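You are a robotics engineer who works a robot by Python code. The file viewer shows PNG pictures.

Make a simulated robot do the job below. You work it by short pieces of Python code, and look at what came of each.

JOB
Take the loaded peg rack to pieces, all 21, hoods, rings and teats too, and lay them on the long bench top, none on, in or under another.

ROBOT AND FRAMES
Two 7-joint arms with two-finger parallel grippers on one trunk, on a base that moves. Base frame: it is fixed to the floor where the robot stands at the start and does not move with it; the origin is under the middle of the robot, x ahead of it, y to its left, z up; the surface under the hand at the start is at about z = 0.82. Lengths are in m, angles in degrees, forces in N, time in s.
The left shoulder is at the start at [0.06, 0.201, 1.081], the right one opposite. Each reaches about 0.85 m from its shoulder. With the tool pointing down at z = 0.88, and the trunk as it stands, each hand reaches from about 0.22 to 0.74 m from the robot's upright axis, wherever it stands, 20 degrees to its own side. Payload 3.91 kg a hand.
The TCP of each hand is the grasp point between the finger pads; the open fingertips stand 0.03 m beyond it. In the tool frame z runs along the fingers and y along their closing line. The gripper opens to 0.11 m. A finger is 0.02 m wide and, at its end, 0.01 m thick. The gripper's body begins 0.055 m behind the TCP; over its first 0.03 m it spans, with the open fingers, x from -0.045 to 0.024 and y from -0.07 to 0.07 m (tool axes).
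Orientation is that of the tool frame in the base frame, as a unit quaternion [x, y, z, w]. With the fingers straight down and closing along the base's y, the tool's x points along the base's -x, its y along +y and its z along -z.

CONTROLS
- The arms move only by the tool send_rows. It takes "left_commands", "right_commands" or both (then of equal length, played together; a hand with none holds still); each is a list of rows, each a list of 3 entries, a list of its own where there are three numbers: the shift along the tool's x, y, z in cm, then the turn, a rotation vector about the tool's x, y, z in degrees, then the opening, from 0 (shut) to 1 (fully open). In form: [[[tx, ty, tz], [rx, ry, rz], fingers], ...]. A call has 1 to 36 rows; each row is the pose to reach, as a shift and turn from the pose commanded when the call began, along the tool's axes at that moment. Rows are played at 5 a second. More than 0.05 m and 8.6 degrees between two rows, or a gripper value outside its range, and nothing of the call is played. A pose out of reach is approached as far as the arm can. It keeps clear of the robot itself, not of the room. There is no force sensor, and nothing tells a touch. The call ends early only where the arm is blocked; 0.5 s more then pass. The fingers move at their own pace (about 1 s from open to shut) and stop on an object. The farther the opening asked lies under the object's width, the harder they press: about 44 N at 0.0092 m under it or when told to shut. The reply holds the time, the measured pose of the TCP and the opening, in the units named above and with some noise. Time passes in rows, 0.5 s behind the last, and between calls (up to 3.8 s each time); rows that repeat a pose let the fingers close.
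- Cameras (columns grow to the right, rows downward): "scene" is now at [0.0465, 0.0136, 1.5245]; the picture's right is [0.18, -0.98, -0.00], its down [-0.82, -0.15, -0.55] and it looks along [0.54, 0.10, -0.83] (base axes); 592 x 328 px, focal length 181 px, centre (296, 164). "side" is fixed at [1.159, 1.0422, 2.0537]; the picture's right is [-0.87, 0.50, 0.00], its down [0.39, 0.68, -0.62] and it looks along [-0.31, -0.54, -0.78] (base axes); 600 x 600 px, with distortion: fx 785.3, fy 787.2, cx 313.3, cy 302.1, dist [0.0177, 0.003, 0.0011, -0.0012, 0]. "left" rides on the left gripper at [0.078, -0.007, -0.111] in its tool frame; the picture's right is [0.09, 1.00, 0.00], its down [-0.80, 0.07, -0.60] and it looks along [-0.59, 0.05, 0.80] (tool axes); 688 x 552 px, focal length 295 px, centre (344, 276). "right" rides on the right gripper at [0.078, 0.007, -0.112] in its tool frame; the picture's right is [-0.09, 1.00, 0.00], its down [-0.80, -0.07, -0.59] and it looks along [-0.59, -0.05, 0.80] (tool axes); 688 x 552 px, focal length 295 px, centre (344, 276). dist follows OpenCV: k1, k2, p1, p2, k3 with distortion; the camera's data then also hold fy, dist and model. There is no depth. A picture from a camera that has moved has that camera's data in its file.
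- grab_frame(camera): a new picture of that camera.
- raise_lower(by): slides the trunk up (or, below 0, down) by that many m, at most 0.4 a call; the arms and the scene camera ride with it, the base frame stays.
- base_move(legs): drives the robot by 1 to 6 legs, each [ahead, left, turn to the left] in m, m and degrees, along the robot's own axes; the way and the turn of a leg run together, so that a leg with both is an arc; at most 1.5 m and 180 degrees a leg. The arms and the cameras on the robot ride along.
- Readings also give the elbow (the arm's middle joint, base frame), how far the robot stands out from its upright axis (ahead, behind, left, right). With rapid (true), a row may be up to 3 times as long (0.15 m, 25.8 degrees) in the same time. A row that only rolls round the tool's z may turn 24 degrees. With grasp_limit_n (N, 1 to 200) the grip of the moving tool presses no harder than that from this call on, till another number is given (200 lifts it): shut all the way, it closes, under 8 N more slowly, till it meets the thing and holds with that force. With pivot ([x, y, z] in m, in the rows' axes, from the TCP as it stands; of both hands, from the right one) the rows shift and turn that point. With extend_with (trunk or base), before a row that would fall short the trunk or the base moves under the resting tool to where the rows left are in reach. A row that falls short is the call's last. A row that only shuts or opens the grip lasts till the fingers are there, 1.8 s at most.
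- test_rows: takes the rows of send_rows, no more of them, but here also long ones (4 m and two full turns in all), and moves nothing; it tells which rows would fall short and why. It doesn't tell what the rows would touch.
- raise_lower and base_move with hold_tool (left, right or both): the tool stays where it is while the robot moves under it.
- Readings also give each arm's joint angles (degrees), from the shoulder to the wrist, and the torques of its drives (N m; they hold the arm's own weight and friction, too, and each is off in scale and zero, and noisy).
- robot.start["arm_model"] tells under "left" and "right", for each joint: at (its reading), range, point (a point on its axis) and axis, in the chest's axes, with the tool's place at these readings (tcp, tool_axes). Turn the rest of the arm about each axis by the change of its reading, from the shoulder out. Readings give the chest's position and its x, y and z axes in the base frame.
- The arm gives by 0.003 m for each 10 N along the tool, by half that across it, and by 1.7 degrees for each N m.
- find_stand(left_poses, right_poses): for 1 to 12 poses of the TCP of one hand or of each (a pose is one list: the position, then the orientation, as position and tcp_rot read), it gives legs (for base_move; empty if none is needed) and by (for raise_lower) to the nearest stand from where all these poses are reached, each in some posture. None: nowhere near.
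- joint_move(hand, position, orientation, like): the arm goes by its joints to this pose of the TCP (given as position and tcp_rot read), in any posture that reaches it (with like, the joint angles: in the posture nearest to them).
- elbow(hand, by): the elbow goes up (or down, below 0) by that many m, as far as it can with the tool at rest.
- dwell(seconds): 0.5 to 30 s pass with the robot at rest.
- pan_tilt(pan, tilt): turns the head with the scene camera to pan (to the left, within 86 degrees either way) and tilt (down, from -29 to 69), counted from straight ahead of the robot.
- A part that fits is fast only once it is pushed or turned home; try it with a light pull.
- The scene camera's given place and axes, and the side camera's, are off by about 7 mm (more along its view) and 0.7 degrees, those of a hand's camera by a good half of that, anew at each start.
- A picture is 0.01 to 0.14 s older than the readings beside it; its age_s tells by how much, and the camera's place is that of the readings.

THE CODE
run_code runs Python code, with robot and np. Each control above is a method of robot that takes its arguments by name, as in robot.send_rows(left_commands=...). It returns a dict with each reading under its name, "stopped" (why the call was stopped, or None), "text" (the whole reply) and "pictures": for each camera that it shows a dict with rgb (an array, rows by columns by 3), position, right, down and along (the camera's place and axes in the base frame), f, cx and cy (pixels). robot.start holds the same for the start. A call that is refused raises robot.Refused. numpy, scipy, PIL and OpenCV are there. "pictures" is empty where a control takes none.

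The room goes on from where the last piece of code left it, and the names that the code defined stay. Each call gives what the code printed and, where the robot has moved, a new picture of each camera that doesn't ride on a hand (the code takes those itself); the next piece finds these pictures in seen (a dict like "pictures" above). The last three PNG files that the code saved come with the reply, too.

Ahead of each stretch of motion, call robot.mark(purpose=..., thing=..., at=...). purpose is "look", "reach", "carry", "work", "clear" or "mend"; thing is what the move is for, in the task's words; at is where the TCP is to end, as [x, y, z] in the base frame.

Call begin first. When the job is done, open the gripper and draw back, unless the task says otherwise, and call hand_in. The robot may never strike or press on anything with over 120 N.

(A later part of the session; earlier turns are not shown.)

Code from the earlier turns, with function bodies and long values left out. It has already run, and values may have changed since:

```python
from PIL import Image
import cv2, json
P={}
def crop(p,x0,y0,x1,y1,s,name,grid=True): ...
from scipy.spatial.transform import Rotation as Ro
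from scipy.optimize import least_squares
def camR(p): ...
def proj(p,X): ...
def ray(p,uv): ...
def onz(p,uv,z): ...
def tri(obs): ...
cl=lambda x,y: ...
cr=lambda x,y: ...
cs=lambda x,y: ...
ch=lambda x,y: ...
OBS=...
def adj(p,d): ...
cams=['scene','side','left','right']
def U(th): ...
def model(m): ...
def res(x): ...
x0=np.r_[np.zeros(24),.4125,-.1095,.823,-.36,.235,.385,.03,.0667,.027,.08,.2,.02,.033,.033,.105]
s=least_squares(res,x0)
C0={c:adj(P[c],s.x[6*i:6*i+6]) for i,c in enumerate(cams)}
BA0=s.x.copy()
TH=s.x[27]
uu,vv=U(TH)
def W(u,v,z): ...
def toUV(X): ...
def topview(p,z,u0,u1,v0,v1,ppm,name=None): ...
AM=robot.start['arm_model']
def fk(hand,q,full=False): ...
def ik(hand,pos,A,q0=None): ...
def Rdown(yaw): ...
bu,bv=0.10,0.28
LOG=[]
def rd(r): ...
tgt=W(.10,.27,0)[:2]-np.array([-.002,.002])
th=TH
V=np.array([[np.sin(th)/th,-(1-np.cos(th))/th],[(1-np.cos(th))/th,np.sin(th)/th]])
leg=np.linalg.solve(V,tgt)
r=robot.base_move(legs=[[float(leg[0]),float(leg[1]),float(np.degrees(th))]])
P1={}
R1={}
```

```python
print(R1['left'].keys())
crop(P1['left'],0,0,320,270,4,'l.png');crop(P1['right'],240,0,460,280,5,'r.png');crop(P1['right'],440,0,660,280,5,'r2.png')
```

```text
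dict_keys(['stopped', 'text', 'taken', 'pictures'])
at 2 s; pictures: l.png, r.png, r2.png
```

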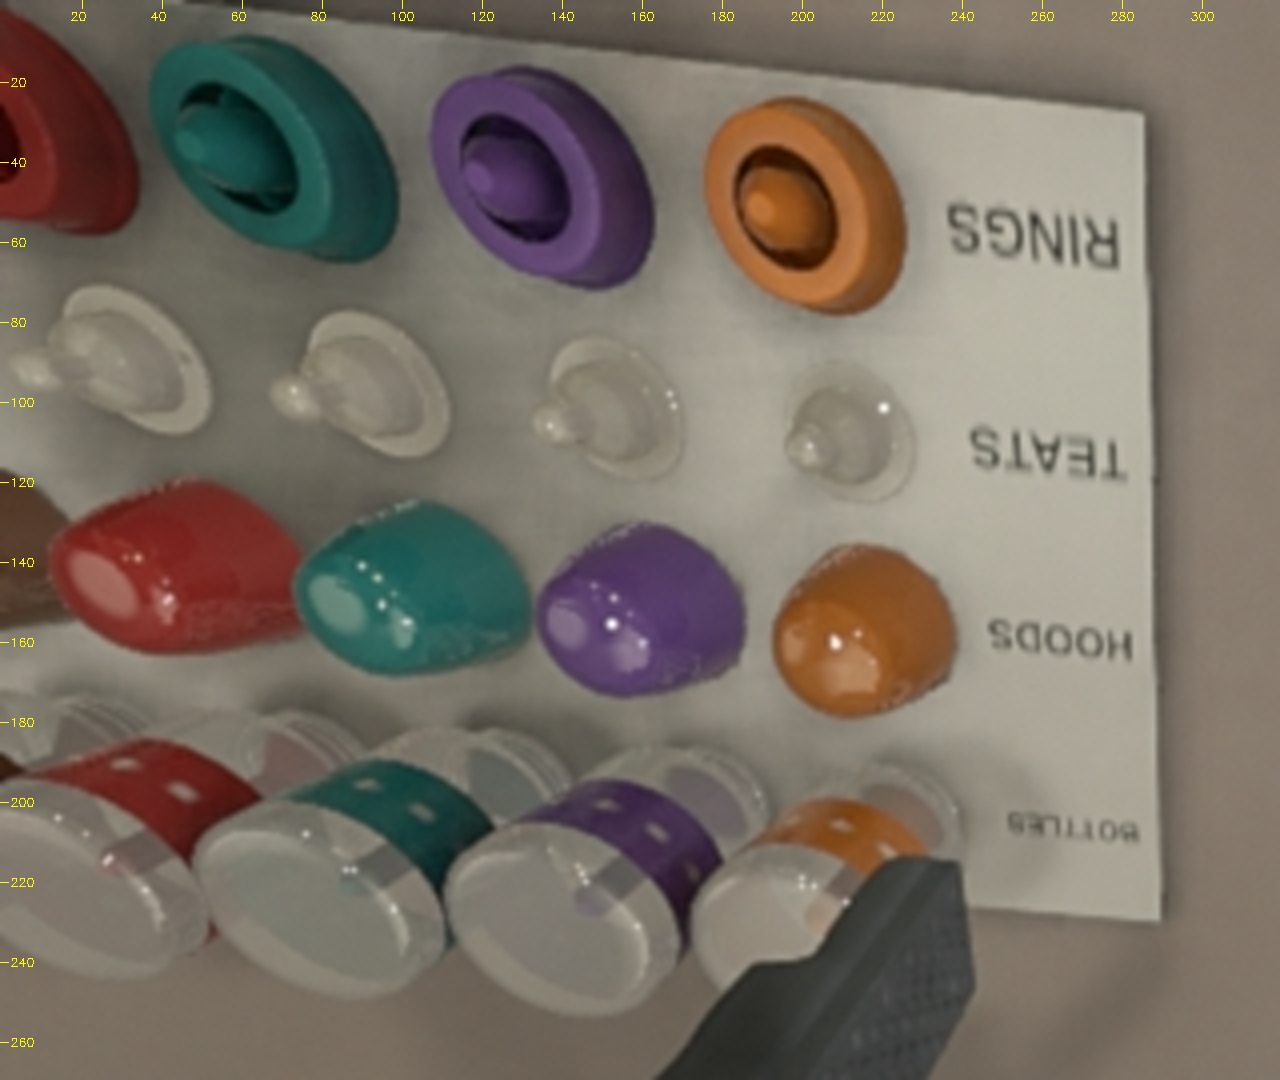

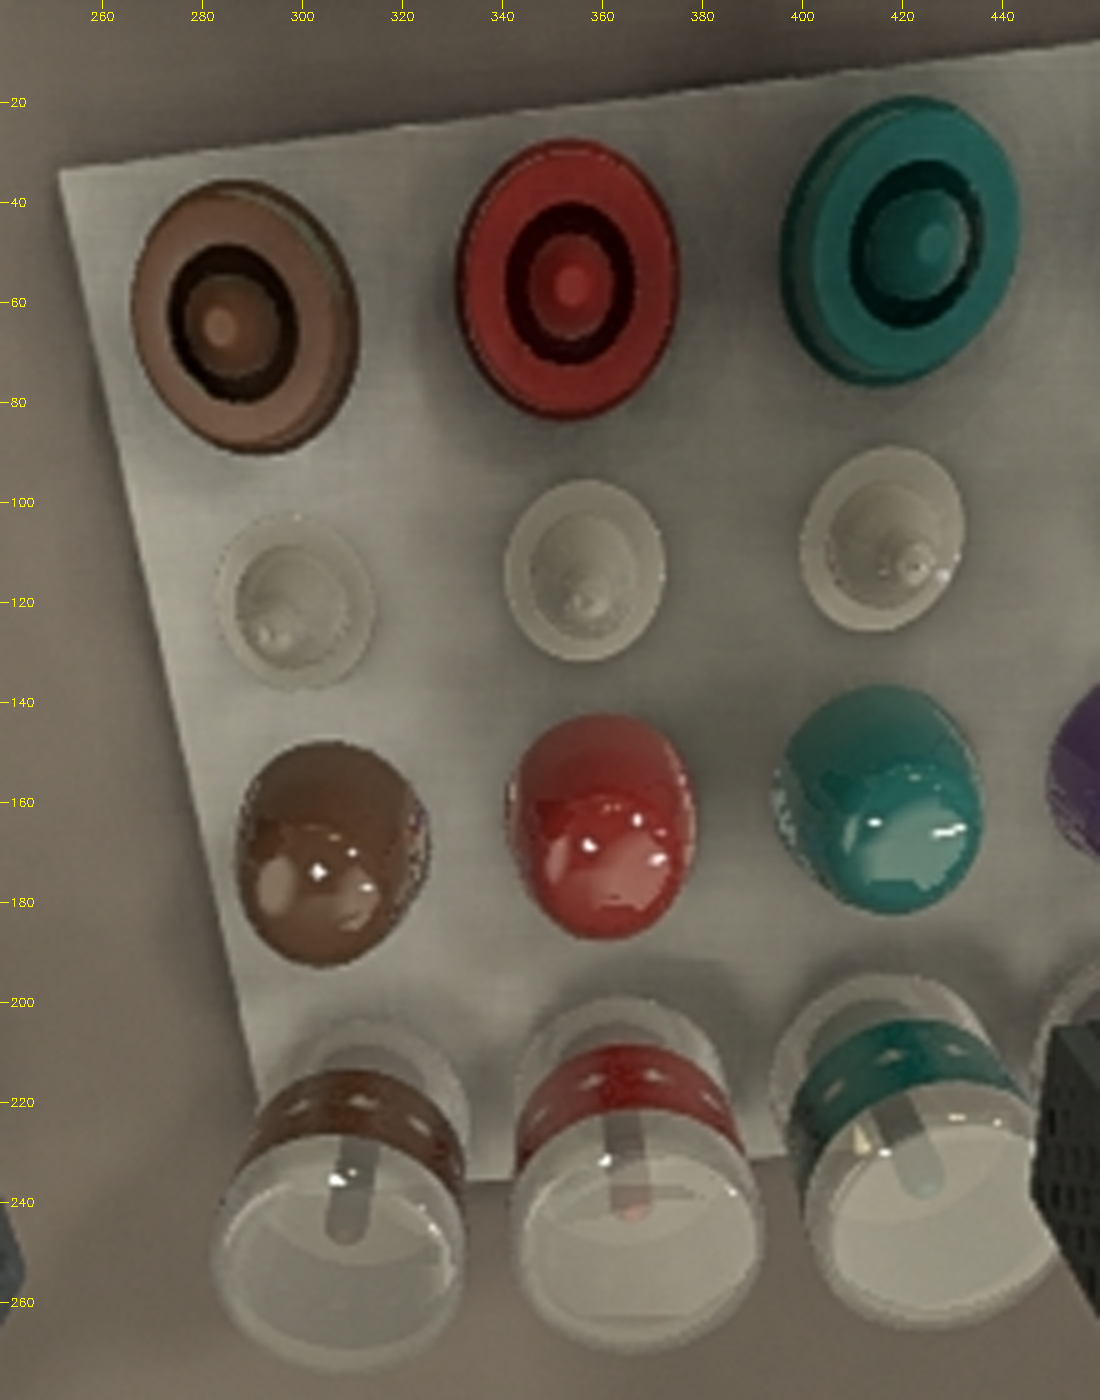

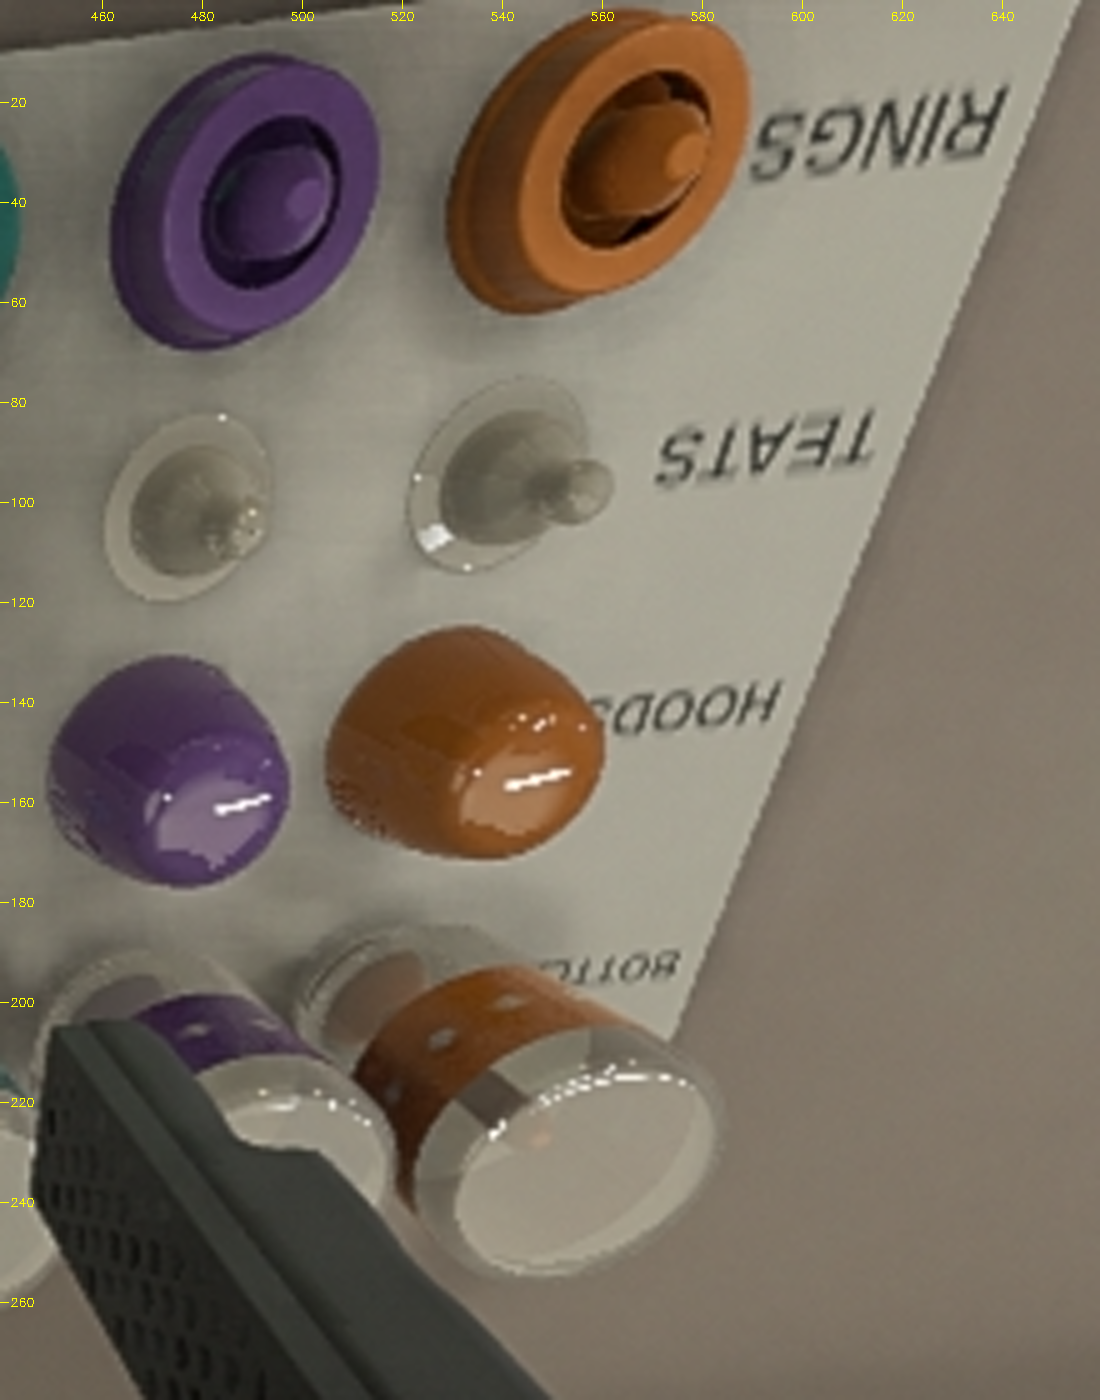

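```python
def adjc(p,d):
    R=camR(p);q=dict(p);q['position']=p['position']+R.T@d[:3];R2=Ro.from_rotvec(d[3:]).as_matrix()@R
    q['right'],q['down'],q['along']=R2;return q
def cc(x0,y0,s): return lambda x,y:(x0+x/s-.5,y0+y/s-.5)
VIEWS=[]
for c in cams: VIEWS.append((c,P[c],{k:o[c] for k,o in OBS.items() if c in o}))
a=cc(0,0,4)
VIEWS.append(('left',P1['left'],dict(NL=a(1144,113),FL=a(1161,919),peg4=a(761,207),peg3=a(479,179),peg2=a(191,149),ring4=a(785,206),ring3=a(515,178),ring2=a(238,149),teat4=a(806,447),teat3=a(554,423),teat2=a(293,396),teat1=a(31,370),bp3=a(590,903),bp4=a(823,917))))
a=cc(240,0,5);b=cc(440,0,5)
VIEWS.append(('right',P1['right'],dict(NR=a(59,170),peg0=a(219,326),peg1=a(571,284),peg2=a(934,241),peg3=b(304,198),peg4=b(685,155),ring0=a(233,323),ring1=a(570,283),ring2=a(917,243),ring3=b(272,202),ring4=b(637,160),teat0=a(272,636),teat1=a(587,602),teat2=a(912,566),teat4=b(580,491),bp0=a(345,1232),bp1=a(632,1211),bp2=a(927,1185),bp4=b(541,1139))))
def model(m):
    x,y,z,th,W_,L,v0,pit,ur,ut,ub,hr,hp,ht,hb,hbp=m
    u,v=U(th);o=np.array([x,y,z]);Z=np.array([0,0,1.])
    M={'NR':o,'NL':o+L*v,'FR':o+W_*u,'FL':o+W_*u+L*v}
    for i in range(5):
        b=o+(v0+i*pit)*v
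        M[f'ring{i}']=b+ur*u+hr*Z;M[f'peg{i}']=b+ur*u+hp*Z;M[f'teat{i}']=b+ut*u+ht*Z;M[f'bot{i}']=b+ub*u+hb*Z;M[f'bp{i}']=b+ub*u+hbp*Z
    return M
def BA(m0):
    nm=len(m0)
    def res(x):
        M=model(x[24:24+nm]);r=[]
        for j,(c,p,o) in enumerate(VIEWS):
            i=cams.index(c);e=x[24+nm+6*j:30+nm+6*j];q=adjc(p,x[6*i:6*i+6]+e)
            ks=list(o);r+=list(((proj(q,np.array([M[k] for k in ks]))-np.array([o[k] for k in ks]))/np.array([[1.2 if k[:3]=='bot' else .7 if k[:2]=='bp' else .4] for k in ks])).ravel())
            r+=list(e[:3]/.0006)+list(e[3:]/np.radians(.1))
        for i,c in enumerate(cams):
            s=1 if i<2 else .55
            r+=list(x[6*i:6*i+3]/(.005*s))+list(x[6*i+3:6*i+6]/np.radians(.5*s))
        return np.array(r)
    s=least_squares(res,np.r_[np.zeros(24),m0,np.zeros(6*len(VIEWS))])
    print(np.round(s.x[:24].reshape(4,6)*[1e3,1e3,1e3,57.3,57.3,57.3],2));print(np.round(s.x[24:24+nm],4),np.degrees(s.x[27]),np.sqrt(np.mean(s.fun**2)))
    print('sd',np.round(np.sqrt(np.diag(np.linalg.inv(s.jac.T@s.jac)))[24:24+nm],4))
    print(np.round(s.x[24+nm:].reshape(-1,6)*[1e3,1e3,1e3,57.3,57.3,57.3],2))
    CAL={c:s.x[6*i:6*i+6] for i,c in enumerate(cams)}
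    CV=[adjc(p,CAL[c]+s.x[24+nm+6*j:30+nm+6*j]) for j,(c,p,o) in enumerate(VIEWS)]
    return CAL,s.x[24:24+nm],CV
CAL,MM,CV=BA(np.r_[BA0[24:],.09])
M=model(MM)
for k in ['NR','FL','ring0','ring4','teat0','teat4','bot0','bot4','bp0']: print(k,np.round(toUV(M[k]),4))
def overlay(p,circles,x0,y0,x1,y1,s,name,pts=()):
    c=cv2.resize(np.ascontiguousarray(p['rgb'][y0:y1,x0:x1]),None,fx=s,fy=s,interpolation=cv2.INTER_CUBIC)
    t=np.linspace(0,2*np.pi,49)
    for X,r in circles:
        q=proj(p,X+np.c_[r*np.cos(t),r*np.sin(t),0*t]);q=(q-[x0,y0]+.5)*s
        for a in q[:-1]:
            if np.abs(a).max()<1e4: cv2.circle(c,tuple(int(round(z)) for z in a),1,(0,255,0),-1)
    for X in pts:
        a=(proj(p,X)[0]-[x0,y0]+.5)*s;cv2.drawMarker(c,tuple(int(round(z)) for z in a),(255,0,255),cv2.MARKER_CROSS,10,1)
    Image.fromarray(c).save(name)
def seat(row,i):
    x,y,z,th,W_,L,v0,pit,ur,ut,ub=MM[:11];u,v=U(th)
    return np.array([x,y,z])+(v0+i*pit)*v+dict(ring=ur,teat=ut,hood=UH,bot=ub)[row]*u
UH=.133;Z=np.array([0,0,1.])
PROF=dict(ring=[(0,.0225),(.022,.020)],teat=[(.001,.0175),(.034,.005)],hood=[(0,.0225),(.035,.019),(.05,.011)],bot=[(0,.018),(.06,.026),(.08,.026),(.099,.026)])
def circs(idx=range(5)): return [(seat(k,i)+h*Z,r) for k in PROF for i in idx for h,r in PROF[k]]
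overlay(CV[2],circs([0,4]),0,80,360,340,4,'a.png');overlay(CV[5],circs([0,2,4]),260,0,620,280,4,'b.png');overlay(CV[1],circs([0,4]),230,135,390,300,7,'c.png')
```

```text
[[ 2.36 -0.72  1.55  0.21  0.09  0.09]
 [ 2.83 -2.32 -0.67  0.11 -0.12 -0.32]
 [-0.3  -1.23 -3.2  -0.06 -0.01  0.01]
 [ 1.96 -0.05  2.67  0.16  0.04 -0.45]]
[ 0.4114 -0.1064  0.8267 -0.3638  0.2312  0.3832  0.0317  0.066   0.0274
  0.0795  0.1963  0.0212  0.0349  0.0335  0.1017  0.0827] -20.844840510374468 0.7285724621832643
sd [0.0016 0.0016 0.0024 0.0025 0.0008 0.0012 0.0003 0.0002 0.0002 0.0003
 0.0008 0.0004 0.0005 0.0004 0.001  0.0009]
[[ 0.03 -0.01  0.02  0.01  0.    0.  ]
 [ 0.04 -0.03 -0.01  0.   -0.   -0.01]
 [-0.26 -0.34 -0.09 -0.07  0.02  0.08]
 [ 0.15  0.44 -0.28  0.07 -0.07 -0.04]
 [ 0.25  0.28 -0.06  0.06 -0.02 -0.08]
 [-0.06 -0.44  0.41 -0.05  0.08 -0.02]]
NR [0.4224 0.0466 0.8267]
FL [0.6539 0.4296 0.8267]
ring0 [0.4498 0.0783 0.848 ]
ring4 [0.45   0.3422 0.848 ]
teat0 [0.5019 0.0783 0.8602]
teat4 [0.5021 0.3422 0.8602]
bot0 [0.6186 0.0782 0.9284]
bot4 [0.6189 0.3421 0.9284]
bp0 [0.6186 0.0782 0.9095]
at 2 s; pictures: a.png, b.png, c.png
```

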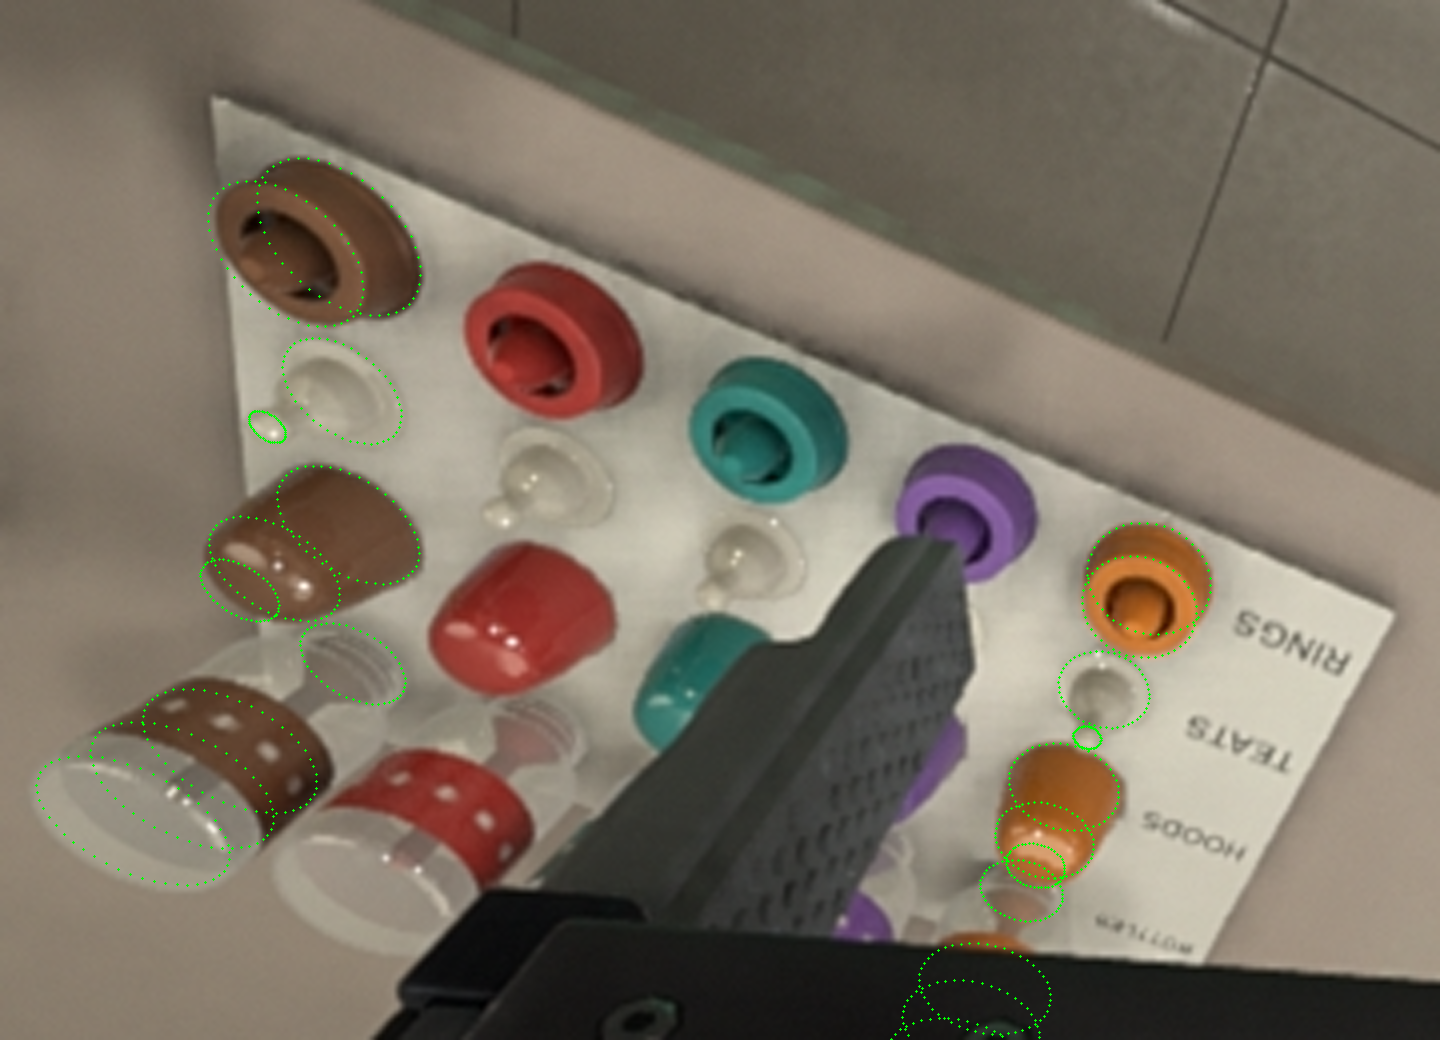

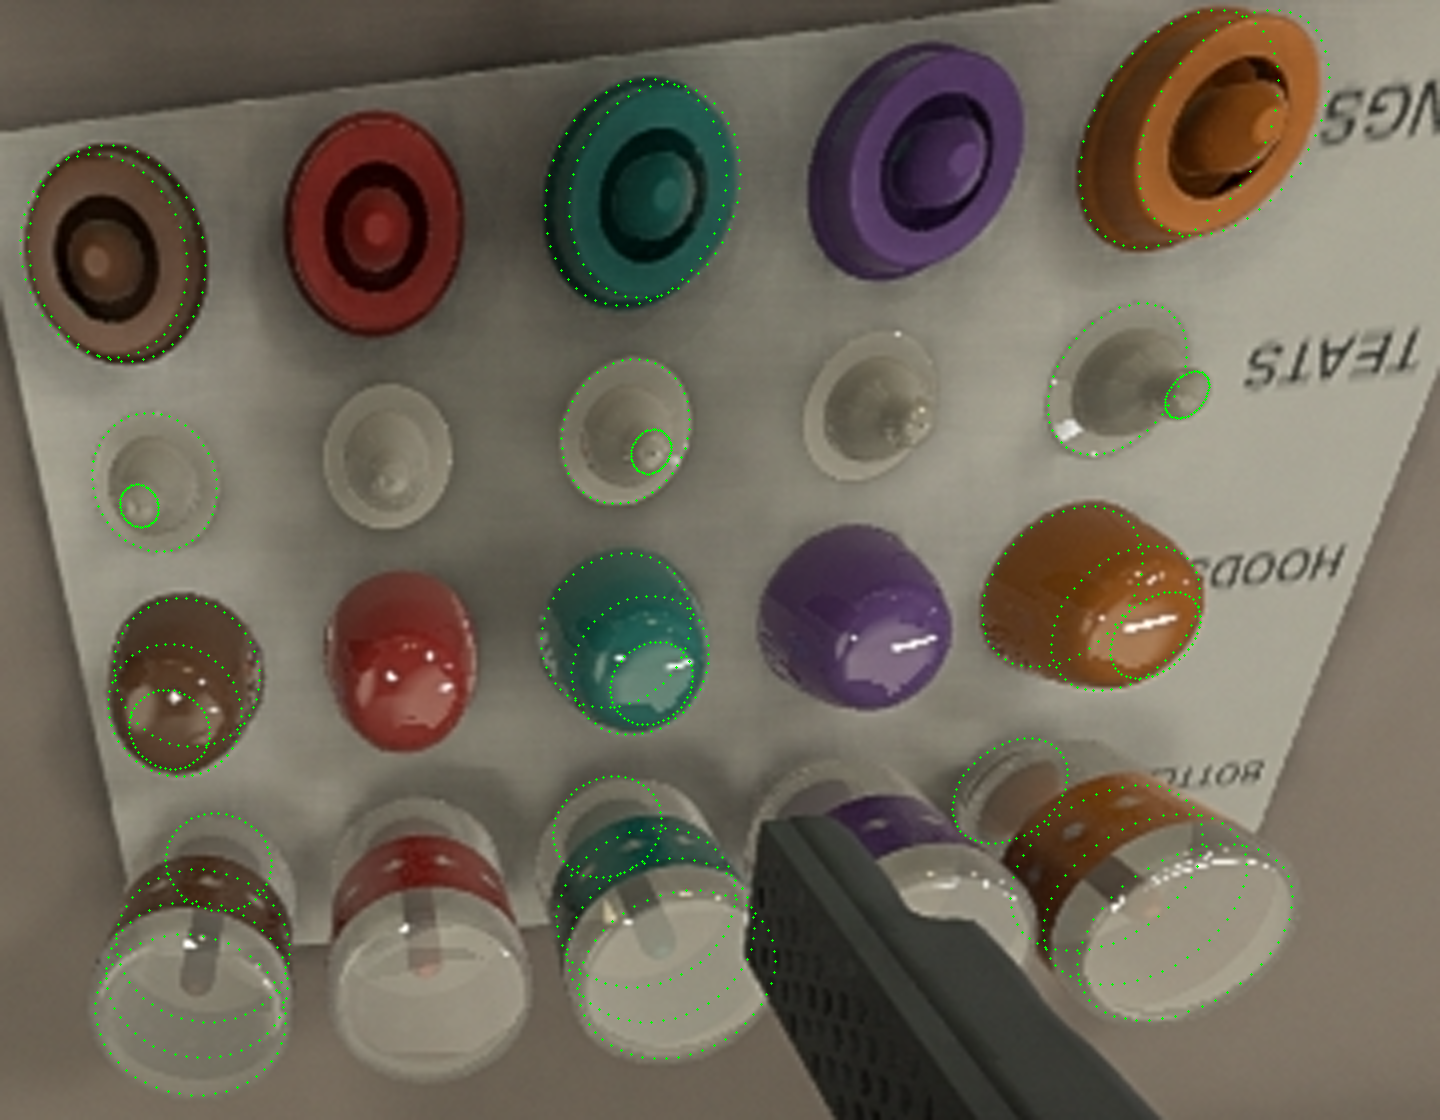

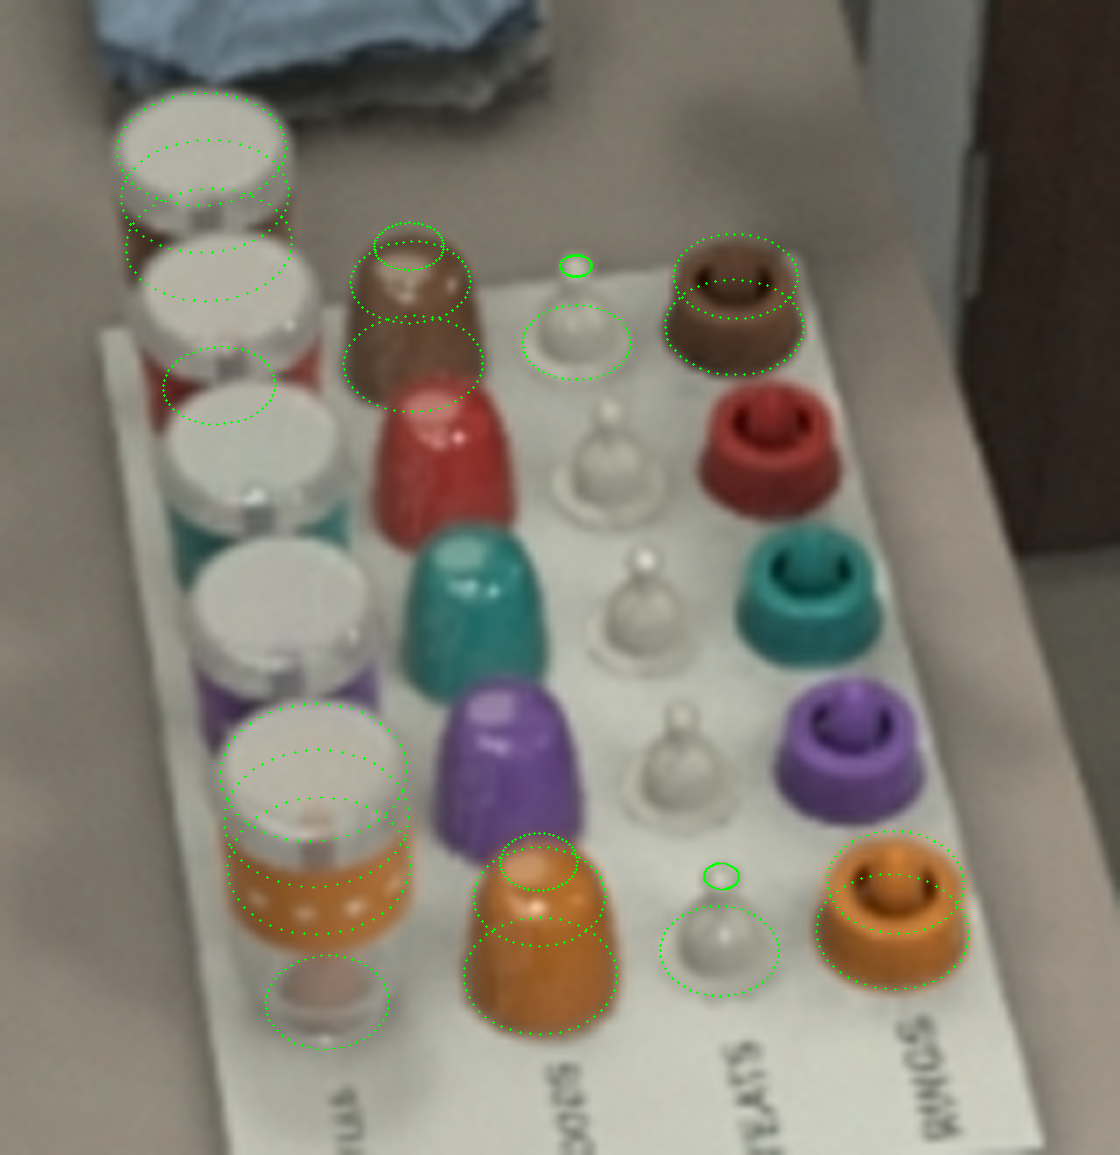

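```python
TH=MM[3];uu,vv=U(TH);THD=np.degrees(TH)
def pose_of(r,h): return np.array(r[h+'_position'],float),Ro.from_quat(r[h+'_tcp_rot']).as_matrix()
CMD={h:list(pose_of(r,h)) for h in('left','right')};GR={'left':1.,'right':1.};LAST=r
def Rw(yaw): return Rdown(THD+yaw)
def plan(h,wps,start=None,vmax=.22,acc=.6):
    """wps: dicts p (world), R (optional), r blend radius at this corner, v speed on the leg to it, g opening set when the leg to it starts"""
    p0,R0,g0=start if start else (CMD[h][0],CMD[h][1],GR[h])
    pts=[p0]+[np.array(w['p'],float) for w in wps];Rs=[R0];gs=[g0]
    for w in wps: Rs.append(w.get('R',Rs[-1]));gs.append(w.get('g',gs[-1]))
    n=len(wps);L=[np.linalg.norm(pts[i+1]-pts[i]) for i in range(n)]
    rin=[0]*(n+1);rout=[0]*(n+1)
    for i in range(1,n):
        rr=wps[i-1].get('r',0);a,b=rr if isinstance(rr,tuple) else (rr,rr)
        rin[i]=min(a,L[i-1]-rout[i-1]);rout[i]=min(b,L[i]*(.5 if i<n-1 and wps[i].get('r',0) else 1))
    X=[];K=[]
    for i in range(n):
        d=(pts[i+1]-pts[i])/L[i];a=rout[i];b=L[i]-rin[i+1]
        for t in np.linspace(a,b,max(2,int((b-a)/.0005)),endpoint=False):
            if b-a>1e-6: X.append(pts[i]+d*t);K.append(i+t/L[i])
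        if i<n-1 and rin[i+1]>0:
            d2=(pts[i+2]-pts[i+1])/L[i+1];A=pts[i+1]-d*rin[i+1];B=pts[i+1]+d2*rout[i+1]
            k0=i+b/L[i];k1=i+1+rout[i+1]/L[i+1]
            for t in np.linspace(0,1,max(4,int((rin[i+1]+rout[i+1])/.0005)),endpoint=False):
                X.append((1-t)**2*A+2*t*(1-t)*pts[i+1]+t*t*B);K.append((1-t)**2*k0+2*t*(1-t)*(i+1)+t*t*k1)
    X.append(pts[-1]);K.append(n);X=np.array(X);K=np.array(K)
    ds=np.maximum(np.linalg.norm(np.diff(X,axis=0),axis=1),1e-7)
    leg=np.minimum(K.astype(int),n-1)
    rv=[Ro.from_matrix(Rs[i].T@Rs[i+1]).as_rotvec() for i in range(n)]
    vl=np.array([wps[i].get('v',vmax) for i in leg])
    dang=np.array([np.linalg.norm(rv[i]) for i in leg[:-1]])*np.diff(K)
    vl[:-1]=np.minimum(vl[:-1],np.radians(40)*ds/np.maximum(dang,1e-9))
    T=np.diff(X,axis=0)/ds[:,None];kap=np.linalg.norm(np.diff(T,axis=0),axis=1)/ds[1:]
    vl[1:-1]=np.minimum(vl[1:-1],np.maximum(np.sqrt(.8/np.maximum(kap,1e-6)),.03));vl[0]=vl[-1]=0
    for i in range(1,len(vl)): vl[i]=min(vl[i],np.sqrt(vl[i-1]**2+2*acc*ds[i-1]))
    for i in range(len(vl)-2,-1,-1): vl[i]=min(vl[i],np.sqrt(vl[i+1]**2+2*acc*.6*ds[i]))
    t=np.r_[0,np.cumsum(2*ds/(vl[1:]+vl[:-1]))];N=int(np.ceil(t[-1]/.2));out=[]
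    for tt in np.arange(1,N+1)*t[-1]/N:
        k=np.interp(tt,t,K);i=min(int(k),n-1)
        out.append((np.array([np.interp(tt,t,X[:,j]) for j in range(3)]),Rs[i]@Ro.from_rotvec(rv[i]*(k-i)).as_matrix(),gs[i+1]))
    return out
def torows(h,seq):
    p0,R0=CMD[h]
    return [[[float(x) for x in np.round(R0.T@(p-p0)*100,3)],[float(x) for x in np.round(np.degrees(Ro.from_matrix(R0.T@R).as_rotvec()),3)],float(g)] for p,R,g in seq]
def yawof(R): return (np.degrees(np.arctan2(-R[1,0],-R[0,0]))-THD+180)%360-180
def report(r,h):
    p,R=pose_of(r,h)
    print('t',r['time'],h,'uvz',np.round(toUV(p),4),'err mm',np.round(toUV(p-CMD[h][0])*1e3,1),'rot err',np.round(np.degrees(Ro.from_matrix(R@CMD[h][1].T).as_rotvec()),2),'w',r[h+'_gripper_width'],'q',r[h+'_joint angles'],'chest z',r['chest position'][2],'stopped',r['stopped'])
def play(seqs,**kw):
    global LAST
    n=max(len(s) for s in seqs.values());seqs={h:s+[s[-1]]*(n-len(s)) for h,s in seqs.items()}
    r=robot.send_rows(**{h+'_commands':torows(h,s) for h,s in seqs.items()},**kw);LAST=r
    for h,s in seqs.items():
        CMD[h]=[s[-1][0].copy(),s[-1][1].copy()];GR[h]=s[-1][2];report(r,h)
    LOG.append(r['text'])
    if r['stopped']: print(r['text']);raise RuntimeError('stopped')
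    return r
def test(h,seq): print(len(seq),'rows;',robot.test_rows(**{h+'_commands':torows(h,seq)})['text'])
def pic(c):
    p=robot.grab_frame(camera=c)['pictures'][c];return p,adjc(p,CAL[c])
op=lambda w:round(w/.11,3)
b4=seat('bot',4);RR=Rw(90)
seq=plan('right',[dict(p=[*b4[:2],1.02],R=RR,r=(.06,.03),g=op(.078)),dict(p=[*b4[:2],.975])])
test('right',seq)
for p,R,g in seq: print(np.round(toUV(p),3),round(yawof(R),1),g)
robot.mark(purpose='reach',thing='orange bottle',at=[*map(float,b4[:2]),.915])
r=play({'right':seq});print(r['text'])
pr,qr=pic('right');overlay(qr,circs([3,4]),0,0,688,400,2,'r.png')
```

```text
15 rows; every row is in reach
[0.53  0.136 1.088] 4.4 0.709
[0.539 0.155 1.082] 12.3 0.709
[0.547 0.174 1.075] 20.3 0.709
[0.555 0.194 1.069] 28.2 0.709
[0.563 0.213 1.063] 36.2 0.709
[0.571 0.232 1.056] 44.1 0.709
[0.579 0.251 1.05 ] 52.0 0.709
[0.588 0.27  1.044] 60.0 0.709
[0.596 0.289 1.038] 67.9 0.709
[0.602 0.305 1.032] 75.8 0.709
[0.607 0.316 1.026] 83.7 0.709
[0.611 0.324 1.021] 90.0 0.709
[0.617 0.34  1.003] 90.0 0.709
[0.619 0.343 0.982] 90.0 0.709
[0.619 0.343 0.975] 90.0 0.709
t 6.1 right uvz [0.6202 0.3445 0.9755] err mm [1.6 1.9 0.5] rot err [ 0.03  0.16 -0.09] w 0.0783 q [-12.7, 64.5, 40.6, 67.3, -52.9, 79.2, -30.5] chest z 1.0796 stopped None
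time: 6.1
left_position: [0.6685, 0.2832, 1.1072]
left_tcp_rot: [0.178, 0.984, 0.0, -0.001]
left_gripper_width: 0.1098
left_joint angles: [-9.0, 11.2, -1.2, 97.7, -20.3, 74.8, 13.9]
left_joint torques: [-3.87, -6.43, 2.57, -7.86, -0.07, -0.05, 0.16]
left_elbow: [0.4173, 0.4539, 1.3998]
right_position: [0.7022, 0.1013, 0.9755]
right_tcp_rot: [-0.567, 0.824, 0.001, -0.001]
right_gripper_width: 0.0783
right_joint angles: [-12.7, 64.5, 40.6, 67.3, -52.9, 79.2, -30.5]
right_joint torques: [-4.81, -16.17, 5.09, -4.33, -0.05, 0.1, -0.01]
right_elbow: [0.4578, -0.0911, 1.2422]
right joints allow a turn about the tool's z of: [260.0, -140.0]
trunk travel left (down, up): [-0.525, 0.065]
robot x, y, heading: [0.1924, 0.2123, -20.6]
stands out: [0.572, 0.287, 0.373, 0.287]
chest position: [0.195, 0.2125, 1.0796]
chest axes: [[0.9358, -0.3526, -0.0021], [0.3526, 0.9358, -0.0007], [0.0022, -0.0001, 1.0]]
head pan, tilt: [10.3, 56.3]
at 6 s; pictures: scene, side, r.png
```

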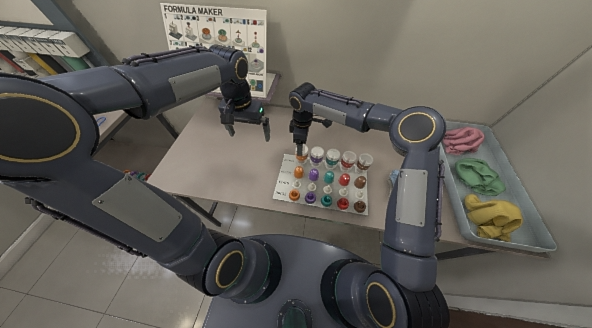

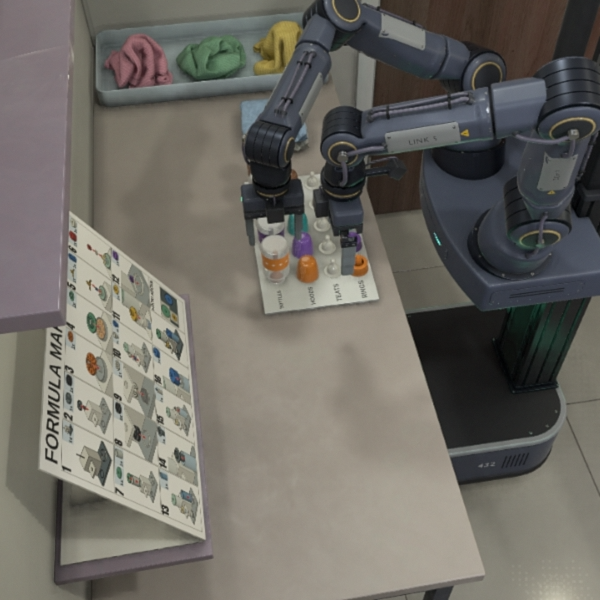

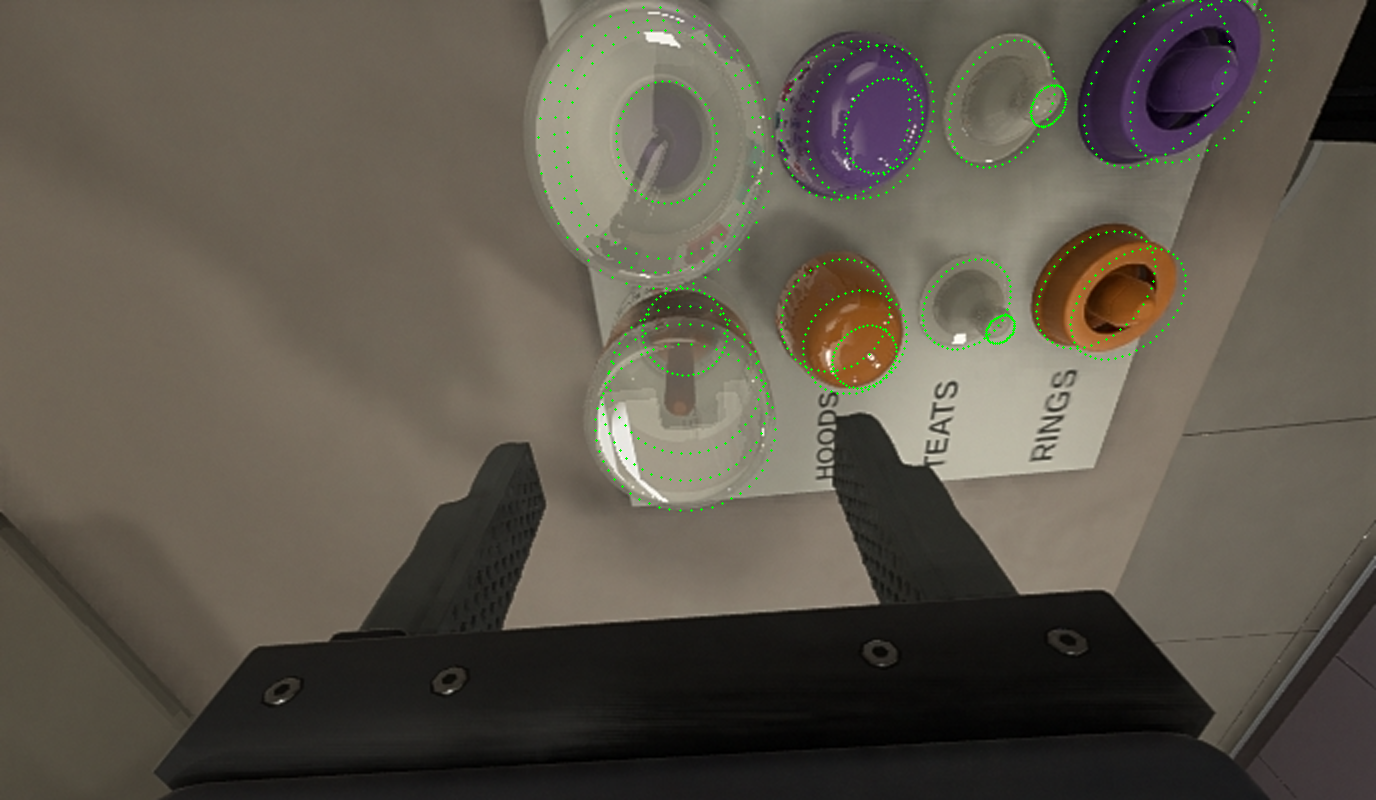

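```python
P2=pr
crop(pr,400,0,660,260,5,'a.png');crop(pr,220,130,480,320,5,'b.png')
def tool2cam(h,pt,p=None,q=None,r=None):
    pos,R=pose_of(r or LAST,h);return proj(q,pos+R@np.array(pt))
for pt in [(.01,-.03915,.03),(-.01,-.03915,.03),(.01,.03915,.03),(-.01,.03915,.03),(.01,.03915,.0),(-.01,.03915,.0)]:
    a=tool2cam('right',pt,q=qr)[0];print(pt,a,(a-[220,130]+.5)*5)
pos,R=pose_of(LAST,'right');print(R.T@(pr['position']-pos),camR(pr)@R)
```

```text
(0.01, -0.03915, 0.03) [262.26041576 226.06385985] [213.8020788  482.81929927]
(-0.01, -0.03915, 0.03) [271.50151505 258.28521814] [260.00757527 643.9260907 ]
(0.01, 0.03915, 0.03) [414.75602448 212.72077161] [976.28012241 416.10385807]
(-0.01, 0.03915, 0.03) [412.93471127 246.75488768] [967.17355634 586.27443842]
(0.01, 0.03915, 0.0) [428.69148956 242.94259172] [1045.95744778  567.2129586 ]
(-0.01, 0.03915, 0.0) [425.33482284 280.3397217 ] [1029.1741142   754.19860852]
[ 0.07806512  0.00718709 -0.11034035] [[-8.63388200e-02  9.96265814e-01  1.91536878e-04]
 [-8.00705606e-01 -6.92766974e-02 -5.95038882e-01]
 [-5.92803627e-01 -5.15283196e-02  8.03696891e-01]]
at 6 s; pictures: a.png, b.png
```

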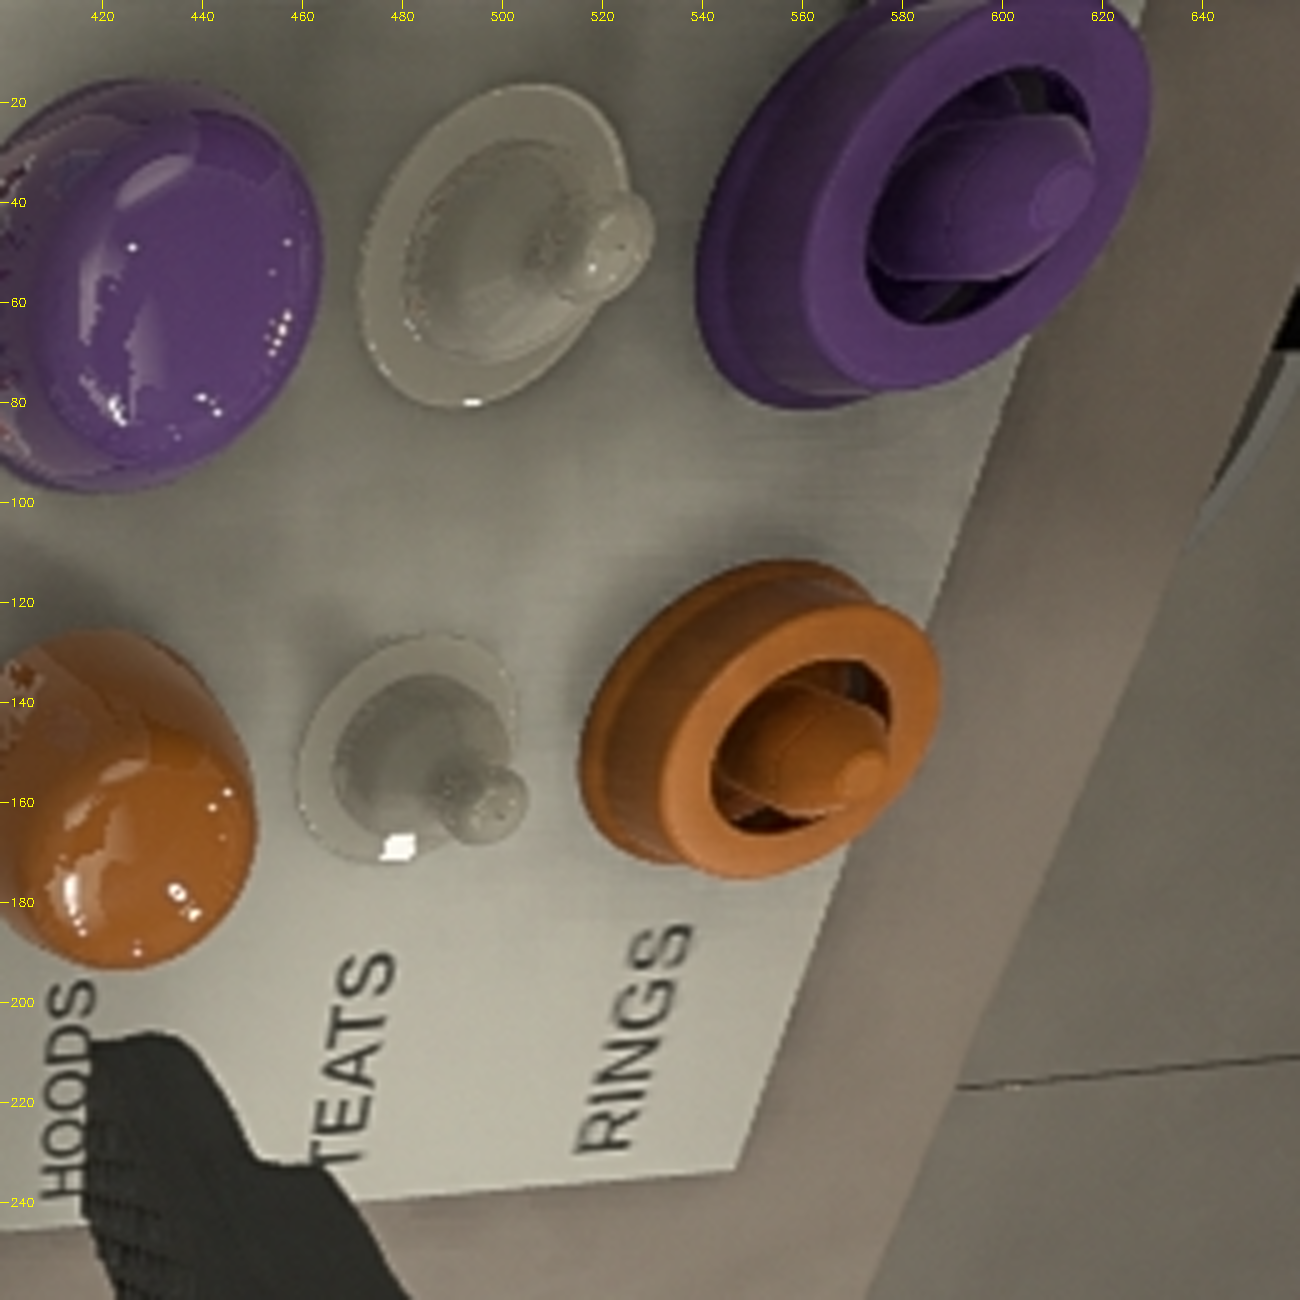

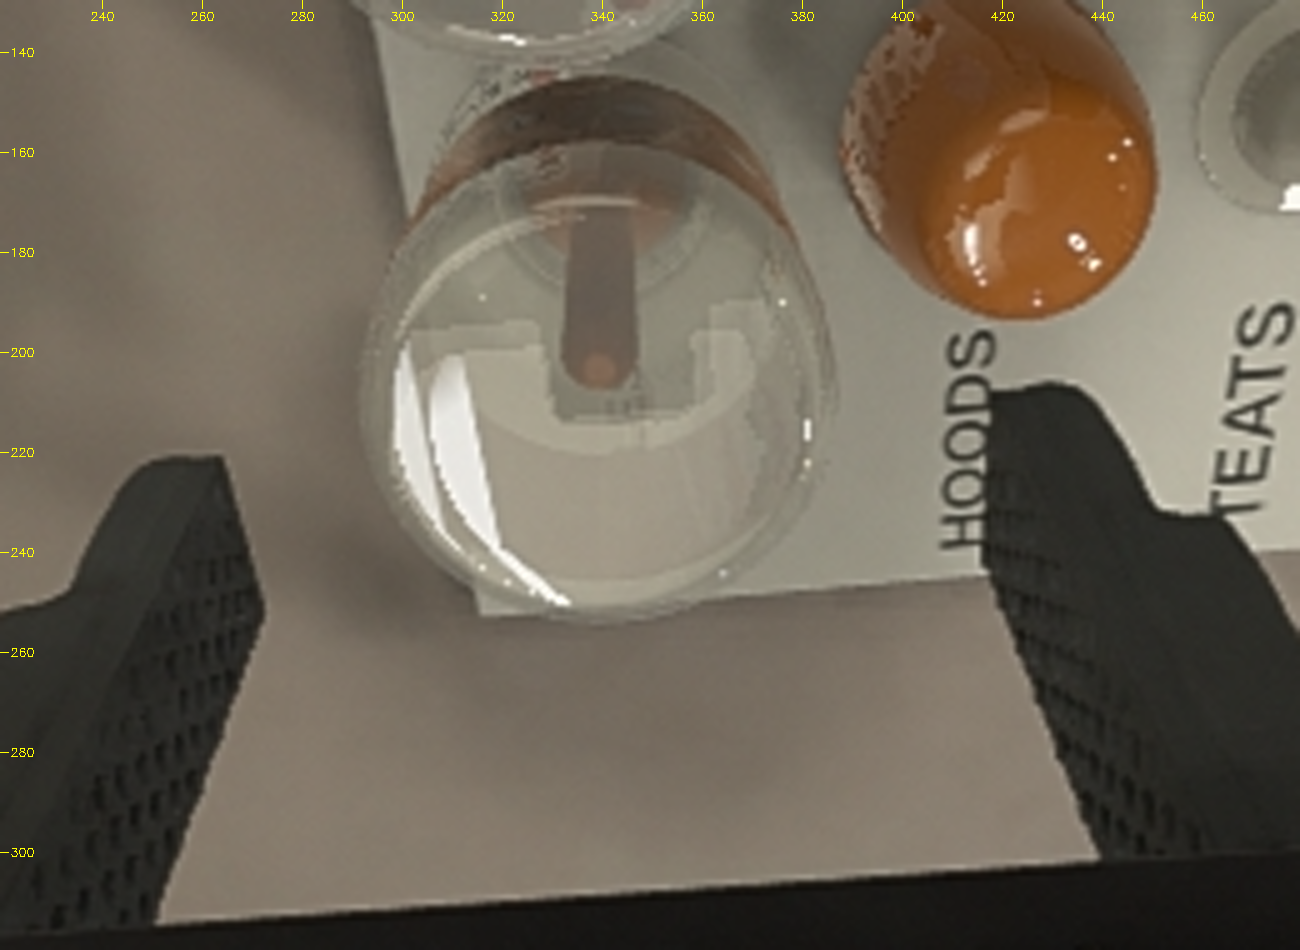

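```python
def tile(items,name,s=8):
    ims=[]
    for p,x0,y0,w,h in items:
        im=np.clip((p['rgb'][y0:y0+h,x0:x0+w]/255.)**.7*255,0,255).astype(np.uint8)
        ims.append(cv2.resize(im,None,fx=s,fy=s,interpolation=cv2.INTER_CUBIC))
    Image.fromarray(np.hstack(ims)).save(name)
tile([(P1['left'],210,205,60,70),(P1['left'],420,205,60,70)],'a.png',10)
tile([(P1['right'],210,195,60,70),(P1['right'],420,195,60,70)],'b.png',10)
```

```text
at 6 s; pictures: a.png, b.png
```

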